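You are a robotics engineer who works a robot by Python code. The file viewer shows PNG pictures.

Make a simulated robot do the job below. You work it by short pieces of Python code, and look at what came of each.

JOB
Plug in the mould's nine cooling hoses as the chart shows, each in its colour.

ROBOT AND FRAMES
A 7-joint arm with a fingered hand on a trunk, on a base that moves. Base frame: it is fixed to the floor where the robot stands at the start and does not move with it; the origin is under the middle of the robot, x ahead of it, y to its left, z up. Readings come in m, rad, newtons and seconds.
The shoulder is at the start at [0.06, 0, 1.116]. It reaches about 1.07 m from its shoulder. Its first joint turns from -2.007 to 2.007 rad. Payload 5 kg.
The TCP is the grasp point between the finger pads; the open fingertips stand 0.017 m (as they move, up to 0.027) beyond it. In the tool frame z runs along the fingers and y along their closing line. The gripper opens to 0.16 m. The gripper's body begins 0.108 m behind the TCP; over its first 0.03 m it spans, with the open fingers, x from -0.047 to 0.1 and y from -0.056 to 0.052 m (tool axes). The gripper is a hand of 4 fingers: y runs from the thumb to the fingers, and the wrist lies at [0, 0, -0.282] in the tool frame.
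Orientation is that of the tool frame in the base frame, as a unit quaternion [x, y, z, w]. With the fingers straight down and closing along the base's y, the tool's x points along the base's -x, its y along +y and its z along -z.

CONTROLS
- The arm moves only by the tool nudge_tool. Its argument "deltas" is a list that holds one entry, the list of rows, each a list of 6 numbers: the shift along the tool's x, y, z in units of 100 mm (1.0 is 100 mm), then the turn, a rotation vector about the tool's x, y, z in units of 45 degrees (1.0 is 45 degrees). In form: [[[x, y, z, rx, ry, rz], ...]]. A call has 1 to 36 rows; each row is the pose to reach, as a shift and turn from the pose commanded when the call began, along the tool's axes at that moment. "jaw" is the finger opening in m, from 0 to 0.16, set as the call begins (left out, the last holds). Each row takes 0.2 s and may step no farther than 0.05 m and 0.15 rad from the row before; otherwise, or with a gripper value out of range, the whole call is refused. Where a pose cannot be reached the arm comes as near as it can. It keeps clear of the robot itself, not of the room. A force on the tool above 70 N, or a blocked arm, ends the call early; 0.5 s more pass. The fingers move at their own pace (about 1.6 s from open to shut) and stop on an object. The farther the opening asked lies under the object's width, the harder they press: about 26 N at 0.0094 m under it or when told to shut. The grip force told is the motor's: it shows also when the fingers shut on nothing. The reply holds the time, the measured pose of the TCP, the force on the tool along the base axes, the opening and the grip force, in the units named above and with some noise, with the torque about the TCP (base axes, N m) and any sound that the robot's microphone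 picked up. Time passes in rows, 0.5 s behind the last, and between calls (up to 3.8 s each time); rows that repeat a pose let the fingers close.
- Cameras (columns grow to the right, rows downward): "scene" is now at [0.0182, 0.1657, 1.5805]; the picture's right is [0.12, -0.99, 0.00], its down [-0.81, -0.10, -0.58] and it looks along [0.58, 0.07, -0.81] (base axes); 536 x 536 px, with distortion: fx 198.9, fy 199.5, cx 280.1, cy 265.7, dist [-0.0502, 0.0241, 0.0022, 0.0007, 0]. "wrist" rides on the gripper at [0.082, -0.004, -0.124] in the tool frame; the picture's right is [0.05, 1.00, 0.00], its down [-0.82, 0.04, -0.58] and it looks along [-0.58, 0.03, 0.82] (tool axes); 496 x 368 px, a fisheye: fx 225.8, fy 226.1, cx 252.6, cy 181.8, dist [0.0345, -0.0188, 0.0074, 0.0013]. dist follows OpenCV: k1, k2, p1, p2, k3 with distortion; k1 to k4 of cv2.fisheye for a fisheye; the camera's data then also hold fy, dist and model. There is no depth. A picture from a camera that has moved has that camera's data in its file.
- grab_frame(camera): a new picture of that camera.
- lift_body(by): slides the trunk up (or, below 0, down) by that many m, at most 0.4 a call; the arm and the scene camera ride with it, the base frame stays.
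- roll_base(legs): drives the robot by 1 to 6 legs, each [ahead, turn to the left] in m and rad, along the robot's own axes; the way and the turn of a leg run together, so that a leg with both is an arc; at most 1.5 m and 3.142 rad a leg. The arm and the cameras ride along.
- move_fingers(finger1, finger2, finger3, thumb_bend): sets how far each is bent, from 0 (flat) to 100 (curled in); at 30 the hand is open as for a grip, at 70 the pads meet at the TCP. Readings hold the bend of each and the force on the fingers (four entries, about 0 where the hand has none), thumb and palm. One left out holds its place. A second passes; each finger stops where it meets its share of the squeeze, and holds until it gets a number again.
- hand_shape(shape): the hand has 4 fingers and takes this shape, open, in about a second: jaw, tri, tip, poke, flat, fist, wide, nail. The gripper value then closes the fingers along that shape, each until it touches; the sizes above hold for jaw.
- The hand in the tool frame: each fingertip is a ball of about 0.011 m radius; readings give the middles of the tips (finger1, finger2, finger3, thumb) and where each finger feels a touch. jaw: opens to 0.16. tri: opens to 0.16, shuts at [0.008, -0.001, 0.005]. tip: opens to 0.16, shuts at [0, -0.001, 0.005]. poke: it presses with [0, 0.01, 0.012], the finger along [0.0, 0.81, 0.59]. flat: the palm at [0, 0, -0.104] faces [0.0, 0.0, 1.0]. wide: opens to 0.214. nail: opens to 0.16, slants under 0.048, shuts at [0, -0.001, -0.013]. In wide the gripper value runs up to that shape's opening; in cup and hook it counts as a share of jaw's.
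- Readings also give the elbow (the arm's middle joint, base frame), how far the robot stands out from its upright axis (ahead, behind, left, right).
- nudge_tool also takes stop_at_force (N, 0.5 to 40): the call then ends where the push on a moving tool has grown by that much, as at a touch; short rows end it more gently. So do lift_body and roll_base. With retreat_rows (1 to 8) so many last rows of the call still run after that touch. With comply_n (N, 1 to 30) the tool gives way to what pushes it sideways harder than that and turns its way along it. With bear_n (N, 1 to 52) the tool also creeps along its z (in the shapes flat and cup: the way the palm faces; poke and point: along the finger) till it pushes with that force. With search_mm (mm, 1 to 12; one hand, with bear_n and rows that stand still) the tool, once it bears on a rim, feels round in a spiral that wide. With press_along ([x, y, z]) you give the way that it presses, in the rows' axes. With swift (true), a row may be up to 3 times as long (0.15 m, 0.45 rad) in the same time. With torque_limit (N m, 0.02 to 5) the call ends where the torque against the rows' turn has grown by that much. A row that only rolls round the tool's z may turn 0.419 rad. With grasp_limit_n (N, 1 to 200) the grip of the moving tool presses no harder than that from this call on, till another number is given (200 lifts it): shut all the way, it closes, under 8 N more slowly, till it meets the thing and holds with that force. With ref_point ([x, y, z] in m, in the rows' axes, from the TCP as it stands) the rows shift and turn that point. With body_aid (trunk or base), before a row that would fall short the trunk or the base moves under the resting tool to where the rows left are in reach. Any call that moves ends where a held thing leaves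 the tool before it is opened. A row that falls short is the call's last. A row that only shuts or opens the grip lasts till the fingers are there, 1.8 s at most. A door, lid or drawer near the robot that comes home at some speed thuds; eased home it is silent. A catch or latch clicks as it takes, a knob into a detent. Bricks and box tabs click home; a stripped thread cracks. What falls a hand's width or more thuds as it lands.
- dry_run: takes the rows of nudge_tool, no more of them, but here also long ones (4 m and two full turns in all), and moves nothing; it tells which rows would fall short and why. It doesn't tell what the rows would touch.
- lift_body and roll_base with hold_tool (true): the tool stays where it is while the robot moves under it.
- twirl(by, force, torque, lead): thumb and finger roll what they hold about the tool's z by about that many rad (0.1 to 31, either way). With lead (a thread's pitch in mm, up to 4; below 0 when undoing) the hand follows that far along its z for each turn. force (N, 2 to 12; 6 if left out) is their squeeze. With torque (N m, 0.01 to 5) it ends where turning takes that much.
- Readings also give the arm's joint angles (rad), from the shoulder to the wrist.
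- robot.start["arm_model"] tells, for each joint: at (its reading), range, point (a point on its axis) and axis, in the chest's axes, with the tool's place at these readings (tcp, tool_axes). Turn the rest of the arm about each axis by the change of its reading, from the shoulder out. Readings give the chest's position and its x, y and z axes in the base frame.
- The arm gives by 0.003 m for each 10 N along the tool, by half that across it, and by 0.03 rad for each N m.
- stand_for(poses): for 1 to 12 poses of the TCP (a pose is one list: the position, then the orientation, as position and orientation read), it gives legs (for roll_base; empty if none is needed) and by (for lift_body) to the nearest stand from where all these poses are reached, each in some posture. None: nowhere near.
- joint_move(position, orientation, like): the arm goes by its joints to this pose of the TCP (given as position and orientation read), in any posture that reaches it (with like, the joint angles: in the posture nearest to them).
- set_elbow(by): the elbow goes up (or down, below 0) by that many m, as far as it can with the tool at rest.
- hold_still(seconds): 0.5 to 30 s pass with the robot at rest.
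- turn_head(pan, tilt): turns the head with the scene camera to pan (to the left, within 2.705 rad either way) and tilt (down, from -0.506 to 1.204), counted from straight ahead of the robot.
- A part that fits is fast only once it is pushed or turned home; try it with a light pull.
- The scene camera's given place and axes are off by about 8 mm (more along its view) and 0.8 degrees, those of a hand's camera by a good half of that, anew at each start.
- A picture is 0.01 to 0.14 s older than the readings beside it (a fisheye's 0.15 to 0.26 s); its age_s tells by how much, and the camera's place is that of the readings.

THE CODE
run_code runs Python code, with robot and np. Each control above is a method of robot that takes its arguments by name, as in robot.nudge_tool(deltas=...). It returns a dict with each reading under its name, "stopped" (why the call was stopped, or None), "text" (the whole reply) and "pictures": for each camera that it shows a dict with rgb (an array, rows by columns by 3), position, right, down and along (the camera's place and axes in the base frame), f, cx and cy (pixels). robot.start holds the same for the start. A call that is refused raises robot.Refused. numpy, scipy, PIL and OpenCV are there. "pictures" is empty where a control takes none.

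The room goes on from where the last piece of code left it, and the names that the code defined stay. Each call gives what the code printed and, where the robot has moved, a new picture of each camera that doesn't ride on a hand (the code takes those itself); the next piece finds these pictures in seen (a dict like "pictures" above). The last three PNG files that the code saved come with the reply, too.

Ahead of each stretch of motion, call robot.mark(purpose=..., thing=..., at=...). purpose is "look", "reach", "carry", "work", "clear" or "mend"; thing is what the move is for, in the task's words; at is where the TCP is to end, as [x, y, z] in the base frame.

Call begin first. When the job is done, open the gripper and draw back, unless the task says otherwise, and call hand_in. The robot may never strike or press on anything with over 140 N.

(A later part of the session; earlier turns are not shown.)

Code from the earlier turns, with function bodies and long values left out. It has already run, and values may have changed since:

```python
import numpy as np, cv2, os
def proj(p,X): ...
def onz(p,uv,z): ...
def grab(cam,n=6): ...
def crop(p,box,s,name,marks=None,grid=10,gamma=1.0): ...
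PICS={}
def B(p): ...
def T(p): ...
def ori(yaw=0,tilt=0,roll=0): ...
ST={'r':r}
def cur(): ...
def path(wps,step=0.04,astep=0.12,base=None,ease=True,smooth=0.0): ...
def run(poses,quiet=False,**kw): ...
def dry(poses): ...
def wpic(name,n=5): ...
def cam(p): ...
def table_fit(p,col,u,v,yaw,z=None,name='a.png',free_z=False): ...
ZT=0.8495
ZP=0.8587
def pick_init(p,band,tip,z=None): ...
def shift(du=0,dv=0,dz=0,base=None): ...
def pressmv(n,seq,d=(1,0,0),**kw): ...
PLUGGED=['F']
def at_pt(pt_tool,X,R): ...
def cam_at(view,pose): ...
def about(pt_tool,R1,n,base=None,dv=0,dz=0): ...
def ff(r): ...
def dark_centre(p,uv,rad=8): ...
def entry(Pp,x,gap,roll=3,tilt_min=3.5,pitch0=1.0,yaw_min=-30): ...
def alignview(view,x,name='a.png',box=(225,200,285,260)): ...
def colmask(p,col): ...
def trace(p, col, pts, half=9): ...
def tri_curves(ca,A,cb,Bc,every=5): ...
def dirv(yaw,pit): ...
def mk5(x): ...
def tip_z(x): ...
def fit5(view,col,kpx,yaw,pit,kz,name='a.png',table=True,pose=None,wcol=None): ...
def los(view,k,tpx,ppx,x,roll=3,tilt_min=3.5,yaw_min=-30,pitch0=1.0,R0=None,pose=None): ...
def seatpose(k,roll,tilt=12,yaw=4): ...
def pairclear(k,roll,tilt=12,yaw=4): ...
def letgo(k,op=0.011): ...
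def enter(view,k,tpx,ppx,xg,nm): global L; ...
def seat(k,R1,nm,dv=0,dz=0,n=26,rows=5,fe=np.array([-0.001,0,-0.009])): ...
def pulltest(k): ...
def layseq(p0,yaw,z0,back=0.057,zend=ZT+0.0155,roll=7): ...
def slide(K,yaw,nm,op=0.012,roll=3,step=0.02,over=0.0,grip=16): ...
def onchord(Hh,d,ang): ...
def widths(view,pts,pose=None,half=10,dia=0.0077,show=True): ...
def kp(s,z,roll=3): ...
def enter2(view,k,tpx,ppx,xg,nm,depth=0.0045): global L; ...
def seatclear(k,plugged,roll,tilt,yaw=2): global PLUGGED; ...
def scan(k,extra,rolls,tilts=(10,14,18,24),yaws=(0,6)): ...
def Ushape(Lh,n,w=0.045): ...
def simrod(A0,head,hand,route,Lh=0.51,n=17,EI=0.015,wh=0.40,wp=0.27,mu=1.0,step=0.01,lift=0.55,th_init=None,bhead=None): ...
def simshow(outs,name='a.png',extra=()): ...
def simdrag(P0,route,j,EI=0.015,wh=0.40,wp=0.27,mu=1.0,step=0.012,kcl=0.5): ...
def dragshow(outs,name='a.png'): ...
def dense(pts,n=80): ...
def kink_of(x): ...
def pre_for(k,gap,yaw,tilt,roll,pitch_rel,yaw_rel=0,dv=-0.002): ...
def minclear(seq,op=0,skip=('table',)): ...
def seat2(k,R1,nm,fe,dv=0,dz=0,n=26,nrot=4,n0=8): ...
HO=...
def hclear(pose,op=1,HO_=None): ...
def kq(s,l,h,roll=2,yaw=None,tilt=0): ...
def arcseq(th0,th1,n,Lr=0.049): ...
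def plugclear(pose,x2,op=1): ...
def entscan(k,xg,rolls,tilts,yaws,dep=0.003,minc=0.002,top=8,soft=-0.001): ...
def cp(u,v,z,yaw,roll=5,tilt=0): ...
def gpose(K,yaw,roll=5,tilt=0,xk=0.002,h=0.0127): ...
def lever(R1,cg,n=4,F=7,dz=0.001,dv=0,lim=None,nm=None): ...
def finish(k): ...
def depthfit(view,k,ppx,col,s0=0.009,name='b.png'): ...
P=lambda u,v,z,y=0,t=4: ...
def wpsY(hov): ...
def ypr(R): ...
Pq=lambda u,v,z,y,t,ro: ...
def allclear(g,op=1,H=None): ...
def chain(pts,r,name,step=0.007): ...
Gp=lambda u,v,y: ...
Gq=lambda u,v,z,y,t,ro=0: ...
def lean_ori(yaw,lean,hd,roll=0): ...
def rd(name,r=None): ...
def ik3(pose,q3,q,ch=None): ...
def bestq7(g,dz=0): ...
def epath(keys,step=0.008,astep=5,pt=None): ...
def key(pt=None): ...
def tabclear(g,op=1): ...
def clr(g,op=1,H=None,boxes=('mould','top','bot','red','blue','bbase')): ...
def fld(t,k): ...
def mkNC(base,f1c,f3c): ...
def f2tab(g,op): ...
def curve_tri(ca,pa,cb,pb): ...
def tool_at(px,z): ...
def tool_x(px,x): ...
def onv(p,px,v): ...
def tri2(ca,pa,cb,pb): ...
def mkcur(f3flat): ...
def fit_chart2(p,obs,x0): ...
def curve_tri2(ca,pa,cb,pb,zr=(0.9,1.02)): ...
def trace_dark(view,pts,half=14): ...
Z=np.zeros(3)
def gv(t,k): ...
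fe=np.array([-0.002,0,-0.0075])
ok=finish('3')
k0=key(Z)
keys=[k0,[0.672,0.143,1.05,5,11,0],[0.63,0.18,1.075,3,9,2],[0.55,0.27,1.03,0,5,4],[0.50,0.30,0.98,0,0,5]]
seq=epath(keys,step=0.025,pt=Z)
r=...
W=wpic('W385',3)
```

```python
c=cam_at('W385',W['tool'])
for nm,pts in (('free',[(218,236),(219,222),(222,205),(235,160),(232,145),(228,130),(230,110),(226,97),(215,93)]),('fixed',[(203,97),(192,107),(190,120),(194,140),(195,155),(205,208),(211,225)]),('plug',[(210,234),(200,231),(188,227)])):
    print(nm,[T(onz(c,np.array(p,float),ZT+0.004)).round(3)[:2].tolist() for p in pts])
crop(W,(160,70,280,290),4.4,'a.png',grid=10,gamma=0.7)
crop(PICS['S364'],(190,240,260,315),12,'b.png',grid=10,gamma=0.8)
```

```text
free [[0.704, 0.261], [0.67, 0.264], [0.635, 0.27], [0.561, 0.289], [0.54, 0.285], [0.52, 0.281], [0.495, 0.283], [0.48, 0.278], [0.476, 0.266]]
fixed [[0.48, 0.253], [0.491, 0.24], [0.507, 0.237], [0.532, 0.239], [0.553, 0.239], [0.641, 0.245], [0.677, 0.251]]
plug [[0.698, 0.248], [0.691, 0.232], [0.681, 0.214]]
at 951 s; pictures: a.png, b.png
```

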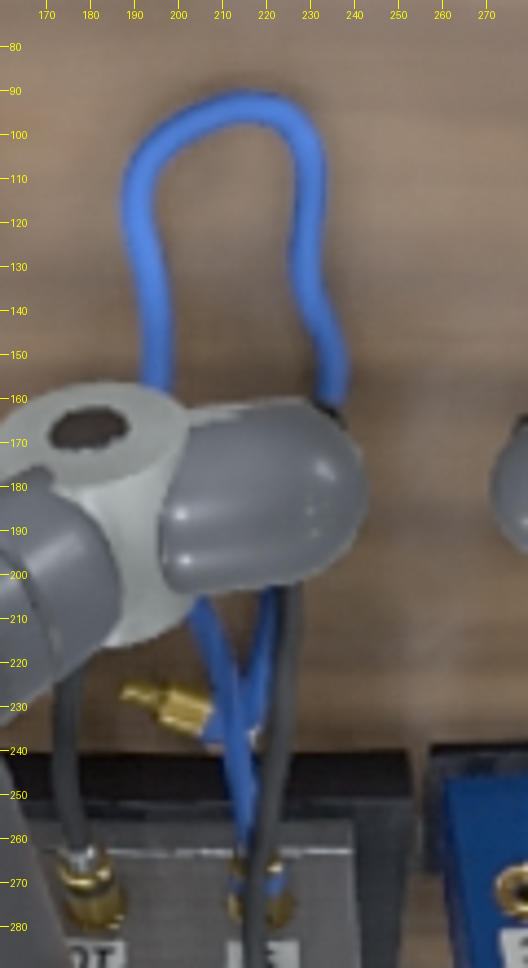

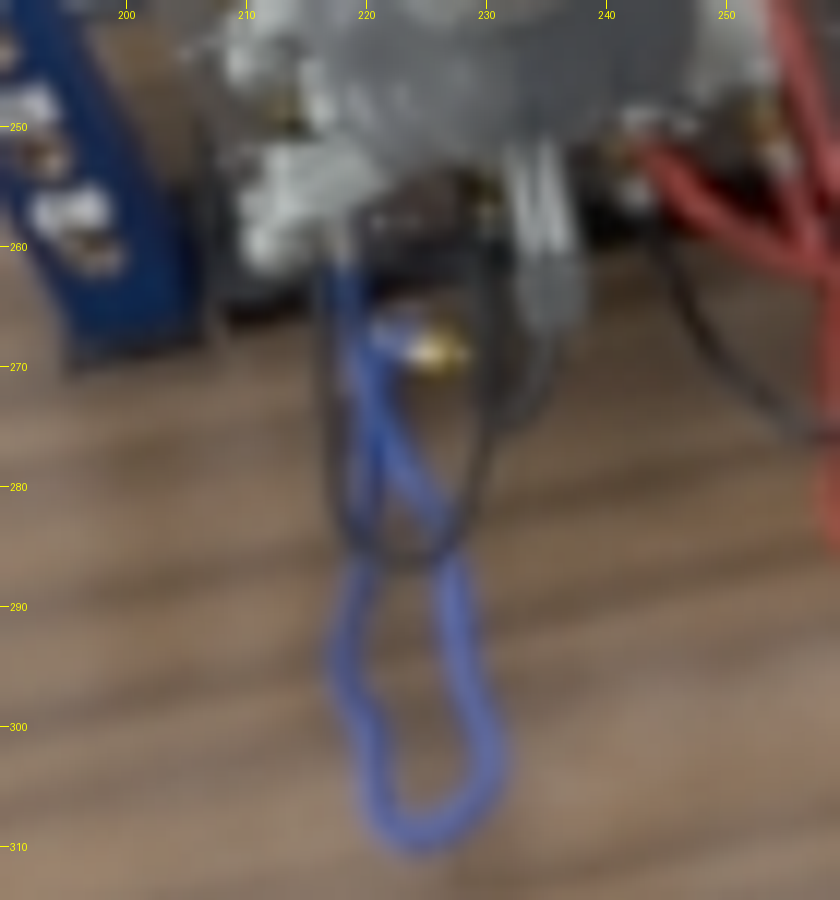

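```python
HO['105']=HO['105']; H9={'105':HO['105'],'9':HO['9']}
def tp_(u,v,dz,yaw,roll=3,tilt=3): return at_pt(np.array([0,-0.0014,0.0]),np.array([u,v,ZT+dz]),ori(yaw,tilt,roll))
g0=tp_(0.530,0.283,0.0,11); print(T(g0[0]),clr(g0,1,H9),clr(g0,0,H9))
PN=np.array([0,-0.0014,0.0])
keysD=[[0.530,0.283,ZT,11,3,3],[0.529,0.288,ZT+0.012,14,0,6],[0.52,0.33,ZT+0.014,50,0,7],[0.492,0.355,ZT+0.014,90,0,7],[0.470,0.355,ZT+0.014,112,0,7],[0.468,0.30,ZT+0.012,110,0,7],[0.468,0.258,ZT+0.010,108,0,7],[0.468,0.255,ZT+0.002,108,2,5]]
sD=epath(keysD,step=0.012,astep=6,pt=PN); print(len(sD))
d=dry([g0]+sD); print(d['text'][:400])
for s in sD[::4]+sD[-1:]: print(T(s[0]).round(3),ypr(s[1]),clr(s,0,H9)[1:])
```

```text
[0.5297 0.2844 0.8496] ([('plug5', (0.1173, 'body0')), ('plug6', (0.1224, 'body0'))], {'105': (0.0251, 'th2'), '9': (-0.0033, 'th1')}, 0.009) ([('plug5', (0.1173, 'body0')), ('plug6', (0.1224, 'body0'))], {'105': (0.0235, 'th2'), '9': (-0.0007, 'th1')}, -0.0059)
28
every row is in reach
fingertips at the last pose, as now bent (base frame): [[0.256, 0.312, 0.875], [0.315, 0.403, 0.863], [0.216, 0.356, 0.877], [0.346, 0.429, 0.862]]
[0.529 0.286 0.853] [12.  2.  4.] ({'105': (0.0212, 'th1'), '9': (0.0007, 'th1')}, 0.0003)
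[0.524 0.311 0.863] [32.8  0.   6.5] ({'105': (-0.0059, 'th2'), '9': (0.0195, 'th1')}, 0.0152)
[0.514 0.335 0.864] [56.5 -0.   7. ] ({'105': (0.0111, 'th2'), '9': (0.0439, 'th2')}, 0.0171)
[0.497 0.349 0.864] [80.2 -0.   7. ] ({'105': (0.0486, 'th2'), '9': (0.0817, 'th2')}, 0.0171)
[0.477 0.355 0.864] [103.9  -0.    7. ] ({'105': (0.0775, 'cam0'), '9': (0.1035, 'cam0')}, 0.0171)
[0.468 0.323 0.863] [110.8  -0.    7. ] ({'105': (0.0715, 'cam0'), '9': (0.0915, 'th1')}, 0.0159)
[0.467 0.275 0.861] [108.9  -0.    7. ] ({'105': (0.0372, 'th2'), '9': (0.0507, 'th1')}, 0.0139)
[0.467 0.255 0.852] [108.   2.   5.] ({'105': (0.0253, 'th2'), '9': (0.0327, 'th1')}, 0.0003)
at 951 s; pictures: scene
```

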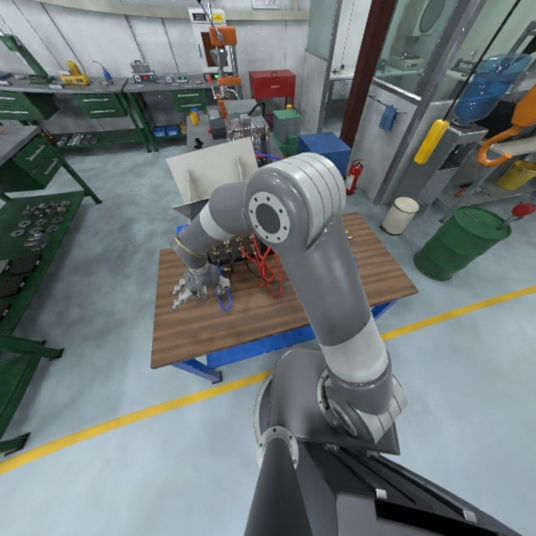

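```python
robot.mark(purpose='reach',thing='blue hose from port 9, its loose leg',at=[float(x) for x in g0[0]])
ST['cmd']=cur(); k0=key(PN)
seq=epath([k0,[0.522,0.287,0.91,8,2,3],[0.530,0.283,ZT+0.018,11,3,3]],step=0.025,pt=PN)
r=run(seq); ff(r)
W=wpic('W386',2); c=cam_at('W386',W['tool'])
crop(W,(170,60,340,240),5,'a.png',grid=10,gamma=0.7,marks=proj(c,np.array([B(np.array([0.530,0.283,ZT+0.004]))])))
```

```text
t 952.9 uvz [0.5313 0.285  0.8684] F(uvz) [ 0.3  0.4 -0.4] Tq [-0.03  0.    0.  ] gap 0.017 grip 0.0 stop None
   q [-0.771, 0.794, 0.244, 1.782, -0.443, 0.62, -1.136] elbow [0.332 0.096 1.452] chest z 1.2086
   >> joints allow a turn about the tool's z of: [5.585, -2.269]
   >> stops so far: 1, the hardest at 97 N
   [ 0.2874  0.4212 -0.4   ] ['finger forces: [0.0, 0.0, 0.0, 0.1, 0.0, 0.1]'] [] []
at 953 s; pictures: scene, a.png
```

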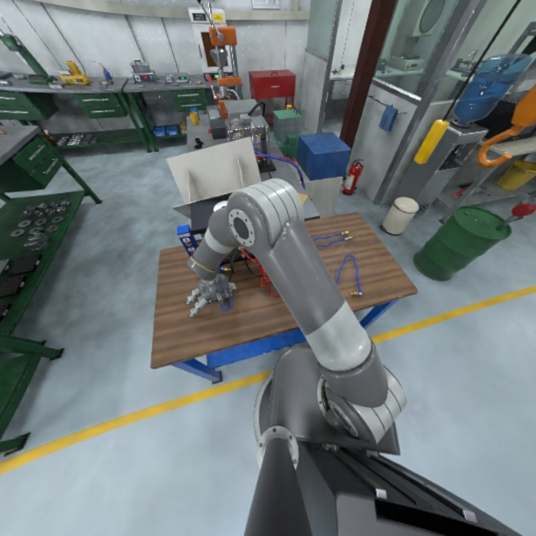

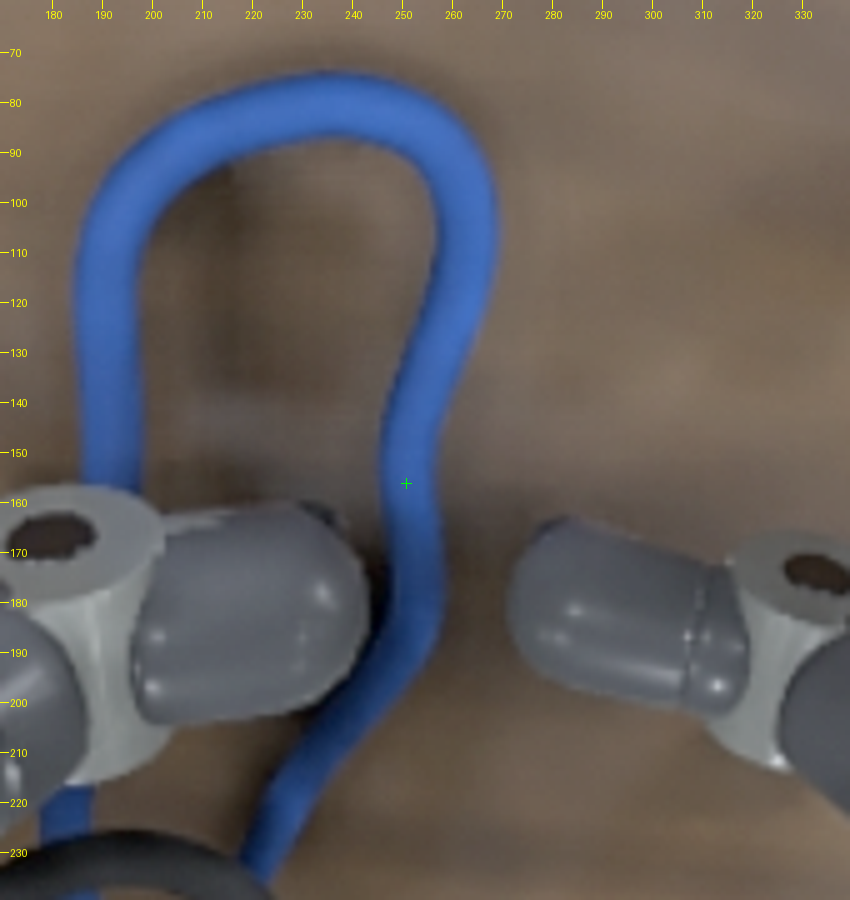

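```python
g0=tp_(0.529,0.2825,-0.0005,11,roll=3.5)
r=run(path([g0],step=0.006),stop_at_force=5); ff(r)
g=ST['cmd']
r=run([g,g,g],jaw=0,grasp_limit_n=16); ff(r); print(r['finger_gap'],r['fingertips'])
k0=key(PN)
keysD=[k0,[0.527,0.29,ZT+0.013,13,1,6],[0.520,0.315,ZT+0.015,22,0,7],[0.508,0.348,ZT+0.015,52,0,7],[0.485,0.362,ZT+0.015,92,0,7],[0.458,0.358,ZT+0.015,120,0,7]]
sD=epath(keysD,step=0.012,astep=6.5,pt=PN); print(len(sD)); print(dry(sD)['text'][:200])
for s in sD[::4]+sD[-1:]: print(T(s[0]).round(3),ypr(s[1]),clr(s,0,H9)[1:])
W=wpic('W387',2)
crop(W,(170,60,340,240),5,'a.png',grid=10,gamma=0.7)
```

```text
(ended 0.0055 m, 0.010 rad off the last row)
t 954.6 uvz [0.5315 0.285  0.8537] F(uvz) [-0.1  1.   3.5] Tq [-0.1  -0.03 -0.02] gap 0.016 grip 0.0 stop stopped in row 5: the force on the tool changed by as much as was asked; the commanded pose now lies on the row's line, as far along as the tool got
   q [-0.775, 0.82, 0.236, 1.782, -0.445, 0.583, -1.119] elbow [0.339 0.095 1.444] chest z 1.2086
   >> joints allow a turn about the tool's z of: [5.411, -2.269]
   >> stops so far: 1, the hardest at 97 N
   >> stopped in row 5: the force on the tool changed by as much as was asked; the commanded pose now lies on the row's line, as far along as the tool got
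   [-0.1086  1.0238  3.5   ] ['finger forces: [0.0, 0.0, 0.0, 0.0, 0.1, 0.0]'] [] []
t 956.3 uvz [0.5301 0.2848 0.8559] F(uvz) [ 1.  -0.2  3.8] Tq [-0.07  0.01  0.  ] gap 0.0 grip 16.7 stop None
   q [-0.773, 0.817, 0.239, 1.785, -0.443, 0.581, -1.121] elbow [0.336 0.098 1.445] chest z 1.2086
   >> joints allow a turn about the tool's z of: [5.411, -2.269]
   >> stops so far: 1, the hardest at 97 N
   [ 0.5662 -0.4576  5.2   ] ['finger forces: [0.1, 0.0, 0.0, 0.0, 0.0, 0.0]'] [] []
0.0 [[0.0303, 0.114, -0.0073], [-0.0001, 0.0082, -0.0108], [-0.0304, 0.1126, -0.0056], [-0.0001, -0.0134, -0.0127]]
20
every row is in reach
fingertips at the last pose, as now bent (base frame): [[0.236, 0.399, 0.886], [0.275, 0.501, 0.877], [0.188, 0.435, 0.885], [0.288, 0.518, 0.876]]
[0.53  0.287 0.857] [11.6  2.4  4.1] ({'105': (0.0197, 'th1'), '9': (0.003, 'th1')}, 0.0036)
[0.517 0.323 0.865] [28.6  0.   7. ] ({'105': (0.0063, 'th2'), '9': (0.0296, 'th2')}, 0.0181)
[0.506 0.349 0.865] [54.2 -0.   7. ] ({'105': (0.0269, 'th2'), '9': (0.0584, 'th2')}, 0.0181)
[0.491 0.358 0.865] [79.9 -0.   7. ] ({'105': (0.0593, 'th2'), '9': (0.0922, 'th2')}, 0.0181)
[0.471 0.36  0.865] [105.6   0.    7. ] ({'105': (0.0823, 'cam0'), '9': (0.1085, 'cam0')}, 0.0181)
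[0.457 0.357 0.865] [120.  -0.   7.] ({'105': (0.0868, 'cam0'), '9': (0.113, 'cam0')}, 0.0181)
at 956 s; pictures: scene, a.png
```

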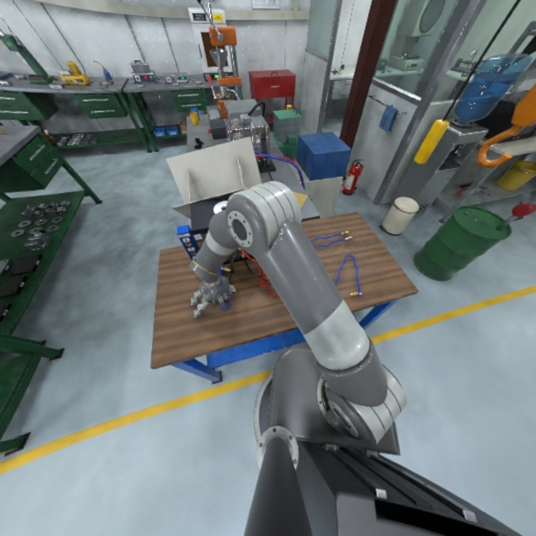

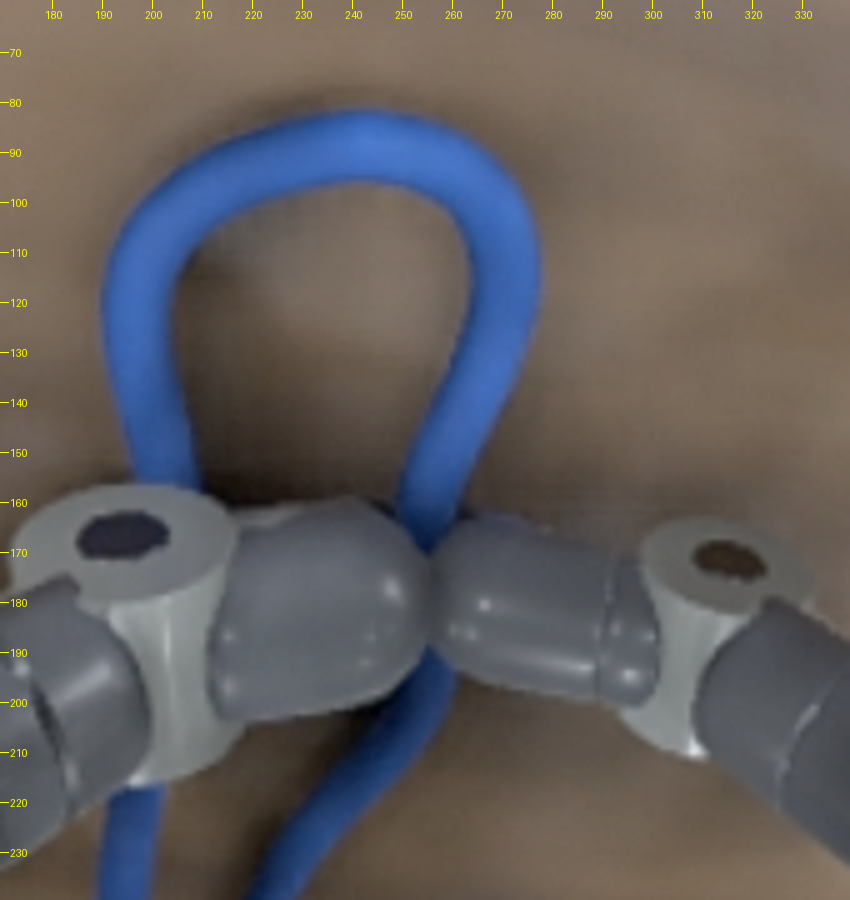

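```python
robot.mark(purpose='mend',thing='blue hose from port 9, its loose leg',at=[float(x) for x in g0[0]])
g=ST['cmd']
seq=[tp_(0.5295,0.283,0.006,11,roll=2),tp_(0.5295,0.283,0.006,11,roll=0),tp_(0.529,0.283,0.004,11,roll=-2),tp_(0.529,0.283,0.0015,11,roll=-3.5),tp_(0.529,0.283,-0.001,11,roll=-3.5),tp_(0.529,0.283,-0.0025,11,roll=-3.5)]
r=run(seq,jaw=0.014,stop_at_force=9); ff(r)
W=wpic('W388',2)
crop(W,(170,60,340,240),5,'a.png',grid=10,gamma=0.7)
```

```text
t 958.0 uvz [0.5288 0.2853 0.8503] F(uvz) [ 1.8 -2.3  8.8] Tq [0.57 0.27 0.17] gap 0.0143 grip 0.0 stop None
   q [-0.873, 0.834, 0.168, 1.749, -0.501, 0.651, -1.068] elbow [0.333 0.125 1.44 ] chest z 1.2086
   >> touch: [[0.0307, 0.1254, -0.006], -, -, -]
   >> joints allow a turn about the tool's z of: [5.411, -2.269]
   >> stops so far: 1, the hardest at 97 N
   [ 1.7542 -2.2655  8.8   ] ['finger forces: [5.6, 0.0, 0.1, 0.1, 0.0, 0.0]'] ['touch: [[0.0307, 0.1254, -0.006], -, -, -]'] []
at 959 s; pictures: scene, a.png
```

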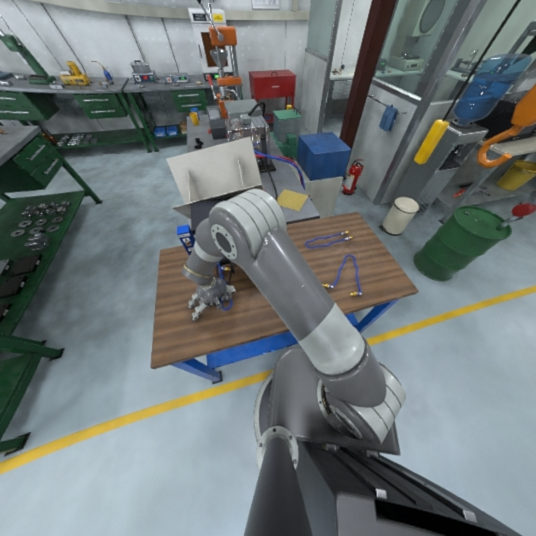

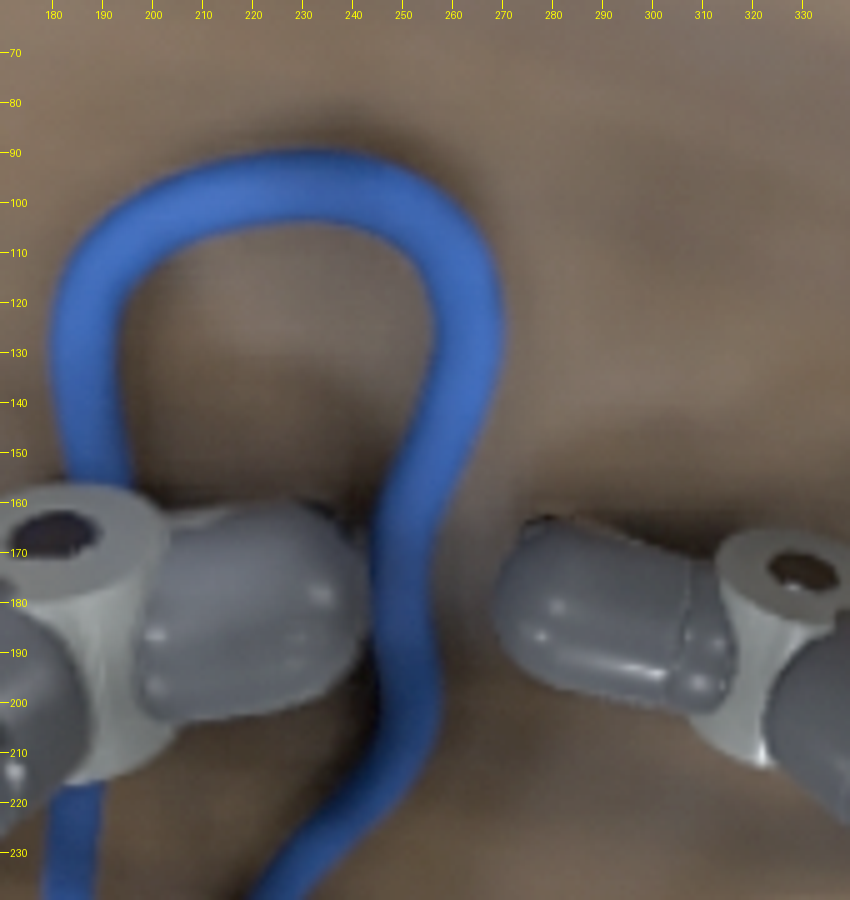

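```python
g=shift(0,-0.0015,0)
r=run([g],jaw=0,grasp_limit_n=16); ff(r); print(r['finger_gap'],r['fingertips'])
robot.mark(purpose='carry',thing='loose end of the blue hose from port 9, out to the free table',at=[float(x) for x in B(np.array([0.452,0.25,ZT]))])
k0=key(PN)
seq=epath([k0,[0.527,0.288,ZT+0.012,13,1,4],[0.523,0.302,ZT+0.016,17,0,7]],step=0.008,astep=4,pt=PN)
r=run(seq); ff(r); print(r['finger_gap'],r['fingertips'])
W=wpic('W389',2)
crop(W,(150,40,350,280),4,'a.png',grid=10,gamma=0.7)
```

```text
t 959.8 uvz [0.528  0.2831 0.85  ] F(uvz) [ 0.9 -1.5  8.9] Tq [0.18 0.1  0.1 ] gap 0.0012 grip 0.0 stop None
   q [-0.883, 0.834, 0.159, 1.749, -0.508, 0.654, -1.059] elbow [0.329 0.125 1.438] chest z 1.2085
   >> touch: [[0.0311, 0.1261, -0.0078], [-0.0005, 0.0111, -0.0009], -, -]
   >> joints allow a turn about the tool's z of: [5.411, -2.269]
   >> stops so far: 1, the hardest at 97 N
   [ 0.898  -1.4675  8.9   ] ['finger forces: [2.1, 2.0, 0.0, 0.0, 0.1, 0.0]'] ['touch: [[0.0311, 0.1261, -0.0078], [-0.0005, 0.0111, -0.0009], -, -]'] []
0.0012 [[0.0307, 0.1258, -0.0169], [0.0, 0.0098, -0.0105], [-0.0301, 0.1238, -0.0152], [0.0004, -0.0152, -0.0138]]
t 961.6 uvz [0.5206 0.3034 0.8656] F(uvz) [ 0.8 -0.6  0.2] Tq [-0.05 -0.02  0.03] gap 0.0 grip 15.8 stop None
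   q [-0.668, 0.84, 0.365, 1.747, -0.426, 0.668, -1.314] elbow [0.353 0.072 1.439] chest z 1.208
   >> joints allow a turn about the tool's z of: [5.585, -2.094]
   >> stops so far: 1, the hardest at 97 N
   [ 0.8424 -0.5748  0.2   ] ['finger forces: [0.0, 0.0, 0.0, 0.0, 0.0, 0.1]'] [] []
0.0 [[0.0301, 0.1007, 0.0036], [-0.0006, 0.0088, -0.0093], [-0.0299, 0.0955, 0.0039], [-0.0002, -0.0142, -0.0132]]
at 962 s; pictures: scene, a.png
```

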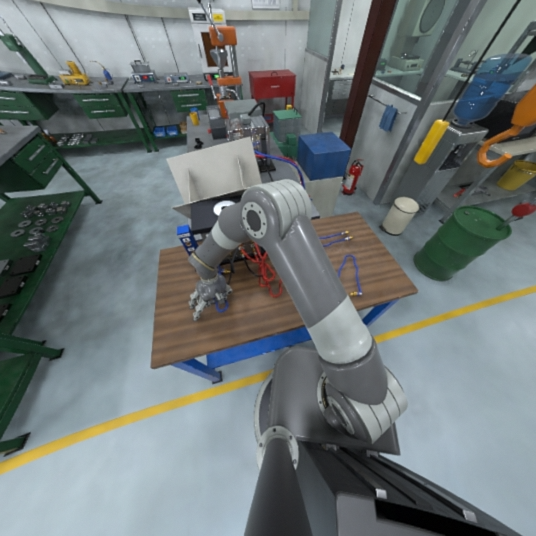

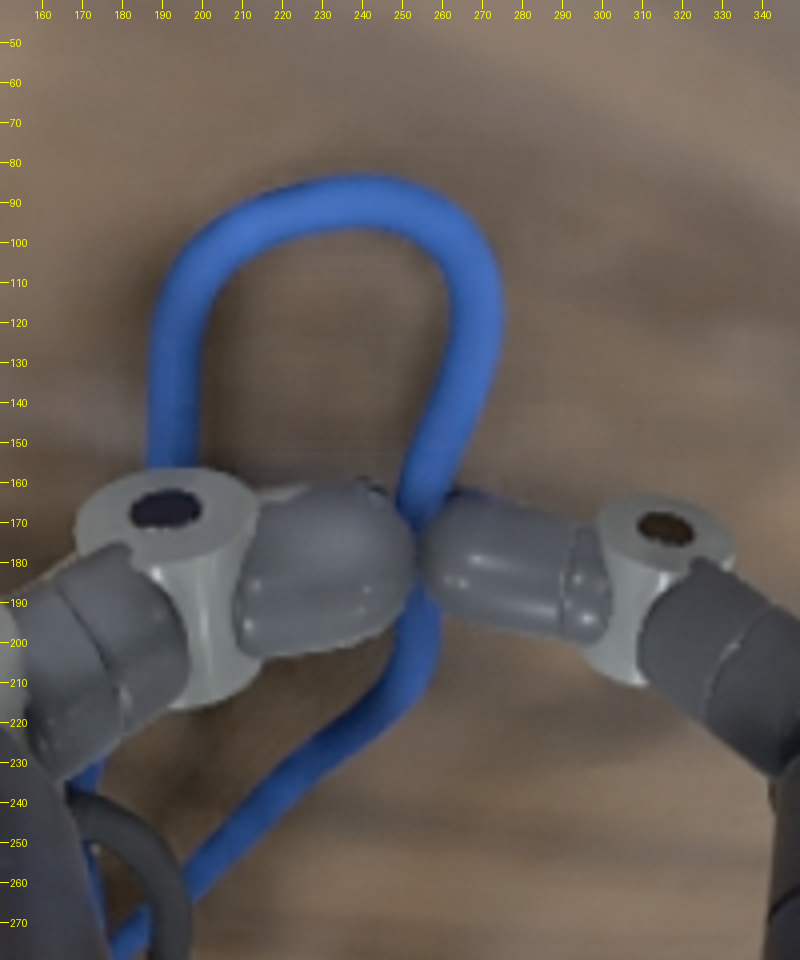

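```python
k0=key(PN)
keysD=[k0,[0.518,0.322,ZT+0.016,27,0,7],[0.508,0.348,ZT+0.016,54,0,7],[0.485,0.362,ZT+0.016,92,0,7],[0.462,0.360,ZT+0.016,120,0,7]]
sD=epath(keysD,step=0.012,astep=6.5,pt=PN)
r=run(sD); ff(r); print(r['fingertips'])
W=wpic('W390',2)
crop(W,(0,0,496,368),2,'a.png',grid=20,gamma=0.7)
```

```text
t 965.5 uvz [0.4583 0.3594 0.8669] F(uvz) [-0.1 -0.6  0.6] Tq [ 0.    0.01 -0.08] gap 0.0 grip 16.2 stop None
   q [-0.682, 0.979, 0.649, 1.628, -0.934, 1.045, -2.751] elbow [0.373 0.093 1.394] chest z 1.208
   >> joints allow a turn about the tool's z of: [6.283, -0.349]
   >> stops so far: 1, the hardest at 97 N
   [-0.1424 -0.5914  0.6   ] ['finger forces: [0.1, 0.0, 0.0, 0.1, 0.0, 0.0]'] [] []
[[0.0293, 0.0955, 0.0055], [-0.0004, 0.0088, -0.0111], [-0.0301, 0.0944, 0.0036], [-0.0002, -0.0142, -0.0132]]
at 966 s; pictures: scene, a.png
```

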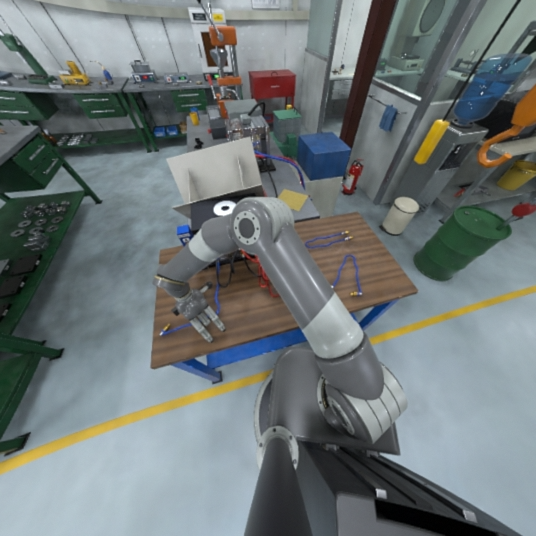

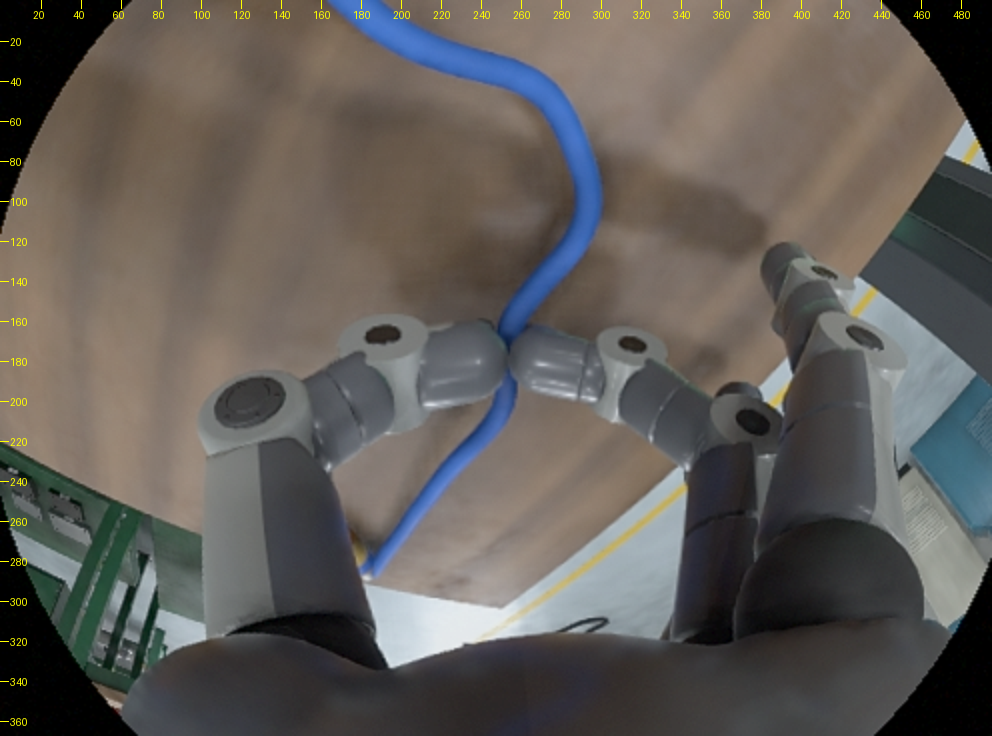

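```python
c=cam_at('W390',W['tool']); print(T(onz(c,np.array([186,286.]),ZP)),T(onz(c,np.array([295,95.]),ZT+0.012)),T(onz(c,np.array([270,42.]),ZT+0.012)))
S=grab('scene',4); PICS['S390']=S; cs=cam(S)
crop(S,(145,280,235,350),10,'b.png',grid=10,gamma=0.8)
print([T(onz(cs,np.array(p,float),ZP)).round(3) for p in ((161,334),(168,324))])
k0=key(PN)
keysD=[k0,[0.458,0.31,ZT+0.014,117,0,7],[0.462,0.25,ZT+0.012,114,0,7]]
sD=epath(keysD,step=0.012,astep=6.5,pt=PN); print(dry(sD)['text'][:30],clr(sD[-1],0,H9)[1:])
r=run(sD,stop_at_force=7); ff(r); print(r['fingertips'])
W=wpic('W391',2)
crop(W,(0,0,496,368),2,'a.png',grid=20,gamma=0.7)
```

```text
[0.4396 0.5357 0.8587] [0.463  0.3054 0.8615] [0.4929 0.2881 0.8615]
[array([0.442, 0.536, 0.859]), array([0.477, 0.51 , 0.859])]
every row is in reach
fingerti ({'105': (0.0342, 'th2'), '9': (0.0421, 'th1')}, 0.0151)
t 970.6 uvz [0.4591 0.2487 0.8612] F(uvz) [ 0.2 -0.2  1.5] Tq [-0.02  0.04 -0.03] gap 0.0 grip 16.1 stop None
   q [-0.473, 0.873, 0.632, 1.88, -0.911, 0.874, -2.684] elbow [0.368 0.024 1.433] chest z 1.208
   >> joints allow a turn about the tool's z of: [6.283, -0.349]
   >> stops so far: 1, the hardest at 97 N
   [ 0.2371 -0.2093  1.5   ] ['finger forces: [0.1, 0.1, 0.0, 0.1, 0.1, 0.0]'] [] []
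[[0.0293, 0.0955, 0.0055], [-0.0004, 0.0088, -0.0111], [-0.0301, 0.0944, 0.0036], [0.0, -0.0141, -0.0135]]
at 971 s; pictures: scene, b.png, a.png
```

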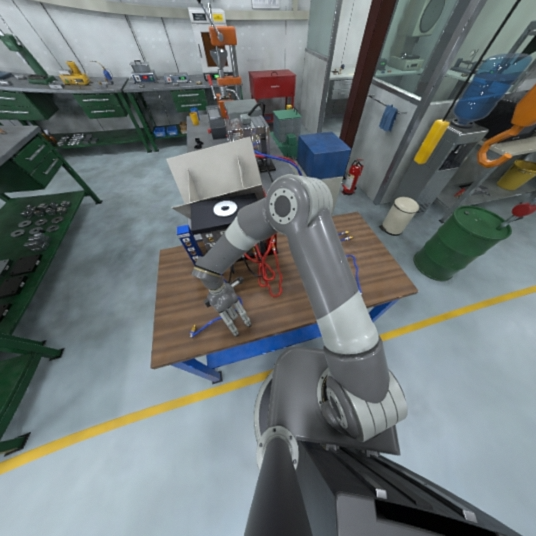

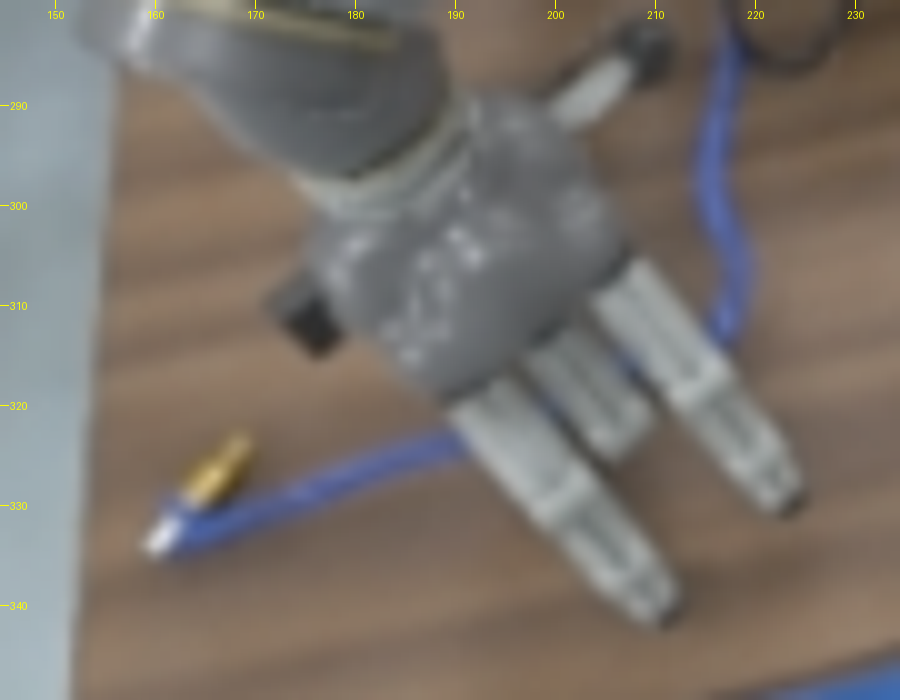

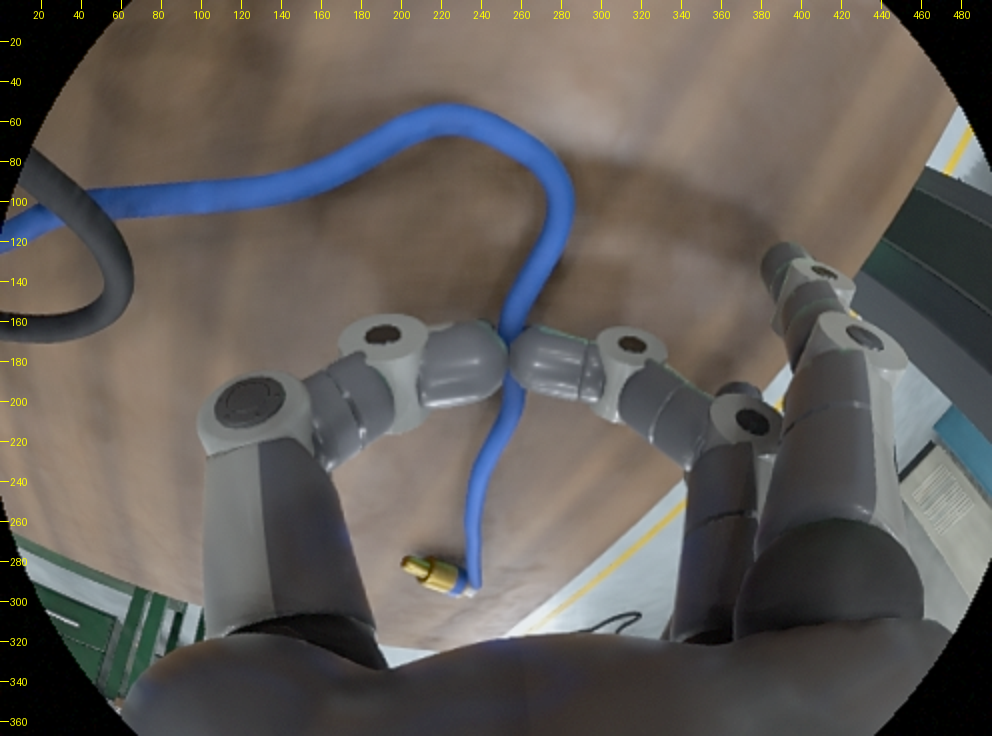

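```python
k0=key(PN)
keysD=[k0,[0.465,0.275,ZT+0.07,112,-5,5],[0.478,0.33,ZT+0.155,110,-14,3]]
sD=epath(keysD,step=0.02,astep=6.5,pt=PN); print(dry(sD)['text'][:130])
r=run(sD,stop_at_force=7) ; ff(r); print(r['fingertips'])
W=wpic('W392',2)
crop(W,(130,120,380,330),3.6,'a.png',grid=20,gamma=0.7)
S=grab('scene',4); PICS['S392']=S
crop(S,(145,260,245,350),9,'b.png',grid=10,gamma=0.8)
```

```text
every row is in reach
fingertips at the last pose, as now bent (base frame): [[0.261, 0.401, 1.012], [0.301, 0.484, 1.016], [0.221
   (ended 0.0118 m, 0.015 rad off the last row)
t 977.8 uvz [0.4754 0.3227 0.995 ] F(uvz) [ 2.  -3.2 -4.3] Tq [ 0.02 -0.01 -0.01] gap 0.0 grip 16.3 stop stopped in row 10: the force on the tool changed by as much as was asked; the commanded pose now lies on the row's line, as far along as the tool got
   q [-0.749, 0.717, 0.604, 1.655, -0.997, 1.335, -2.67] elbow [0.31  0.093 1.48 ] chest z 1.208
   >> joints allow a turn about the tool's z of: [6.283, -0.349]
   >> stops so far: 1, the hardest at 97 N
   >> stopped in row 10: the force on the tool changed by as much as was asked; the commanded pose now lies on the row's line, as far along as the tool got
   [ 1.994  -3.2364 -4.3   ] ['finger forces: [0.1, 0.1, 0.0, 0.0, 0.1, 0.1]'] [] []
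[[0.0293, 0.0955, 0.0055], [0.0001, 0.0075, -0.0094], [-0.0301, 0.0944, 0.0036], [-0.0003, -0.014, -0.0117]]
at 978 s; pictures: scene, a.png, b.png
```

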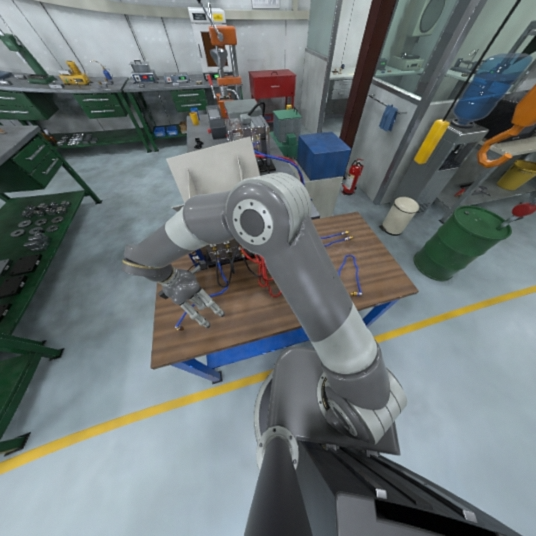

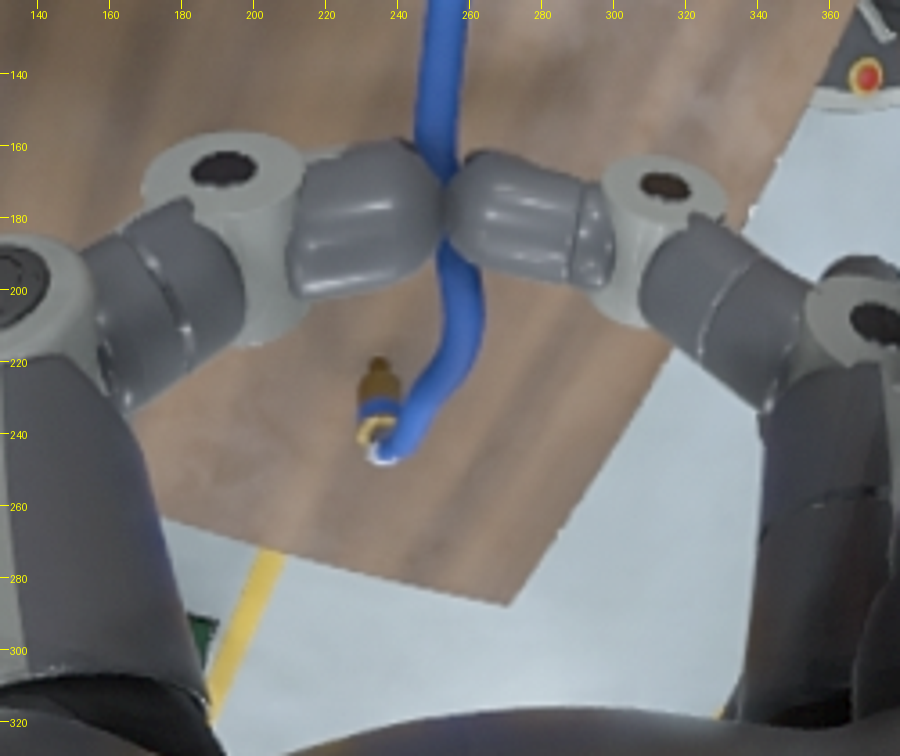

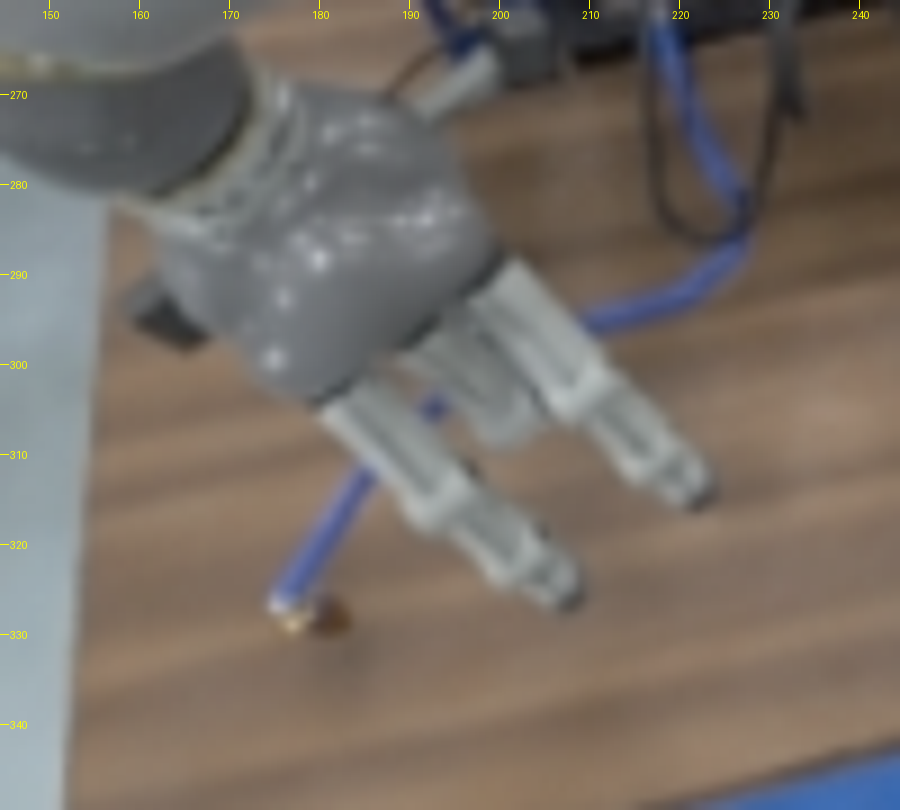

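```python
c=cam_at('W392',W['tool']); cs=cam(PICS['S392'])
print(tri2(c,(236,245),cs,(175.7,326.7)),tri2(c,(235,220),cs,(180,329)))
print(key(PN))
# depth of the plug from the length of the hanging plug
for z in (0.90,0.91,0.92,0.93,0.94):
    K_=onz(c,np.array([236,245.]),z); print(z,T(K_).round(3),proj(c,K_-np.array([0,0,0.0506])).round(1),round(np.linalg.norm(K_-cur()[0]),3))
```

```text
(array([0.438 , 0.4609, 0.895 ]), np.float64(0.0054)) (array([0.4431, 0.4577, 0.8473]), np.float64(0.0152))
[np.float64(0.47669569519135757), np.float64(0.32318490743527556), np.float64(0.9949195955261529), np.float64(110.0), np.float64(-13.2), np.float64(3.3)]
0.9 [0.439 0.454 0.9  ] [235.7 223.9] 0.166
0.91 [0.442 0.447 0.91 ] [235.7 223.1] 0.154
0.92 [0.444 0.439 0.92 ] [235.7 222.2] 0.142
0.93 [0.447 0.432 0.93 ] [235.7 221.3] 0.13
0.94 [0.45  0.425 0.94 ] [235.7 220.2] 0.119
at 978 s; pictures: none, as the robot has not moved
```

```python
k0=key(PN)
keysD=[k0,[0.480,0.297,0.985,110,-13,3.5],[0.478,0.262,0.935,111,-8,5],[0.471,0.234,0.878,112,-2,7],[0.469,0.227,ZT+0.011,112,0,7]]
sD=epath(keysD,step=0.014,astep=6.5,pt=PN); print(len(sD),dry(sD)['text'][:30])
r=run(sD) ; ff(r); print(r['fingertips'])
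W=wpic('W393',2)
crop(W,(0,0,496,368),2,'a.png',grid=20,gamma=0.7)
```

```text
14 every row is in reach
fingerti
t 981.5 uvz [0.4676 0.2282 0.8634] F(uvz) [0.4 0.  0.2] Tq [-0.08  0.01 -0.05] gap 0.0 grip 16.0 stop None
   q [-0.431, 0.86, 0.627, 1.897, -0.908, 0.866, -2.693] elbow [0.367 0.011 1.436] chest z 1.208
   >> joints allow a turn about the tool's z of: [6.283, -0.349]
   >> stops so far: 1, the hardest at 97 N
   [0.4463 0.0278 0.2   ] ['finger forces: [0.0, 0.0, 0.1, 0.0, 0.0, 0.0]'] [] []
[[0.0293, 0.0955, 0.0055], [0.0001, 0.0075, -0.0094], [-0.0301, 0.0944, 0.0036], [-0.0003, -0.014, -0.0117]]
at 982 s; pictures: scene, a.png
```

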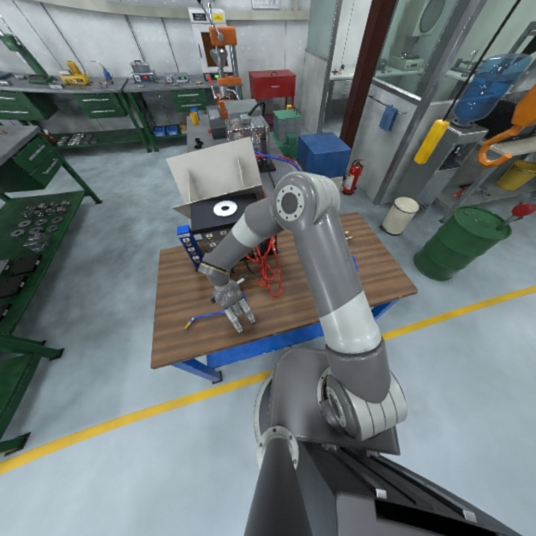

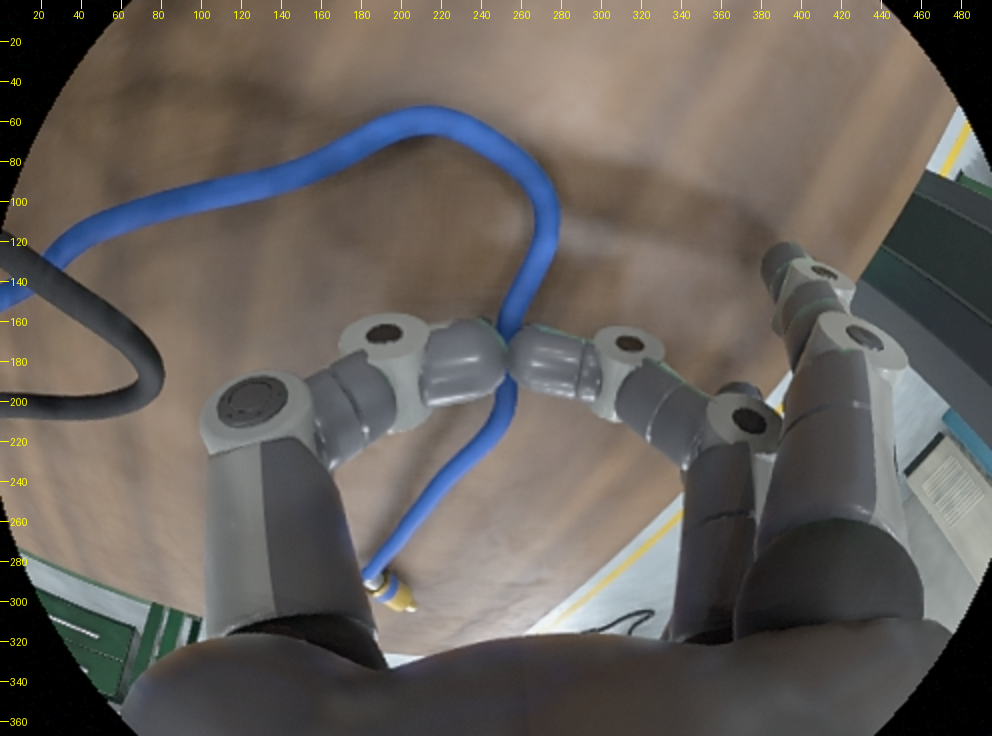

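```python
c=cam_at('W393',W['tool'])
x=table_fit(c,'b',*pick_init(c,(192,294),(206,303.5)))
print(kink_of(x),[T(onz(c,np.array(p,float),ZT+0.007)).round(3) for p in ((185,286),(198,270),(215,248),(240,220))])
```

```text
plug [  0.4655   0.4216 147.7805] cost 457.4
[0.4791 0.413 ] [array([0.474, 0.405, 0.856]), array([0.469, 0.364, 0.856]), array([0.463, 0.322, 0.856]), array([0.456, 0.28 , 0.856])]
at 982 s; pictures: a.png
```

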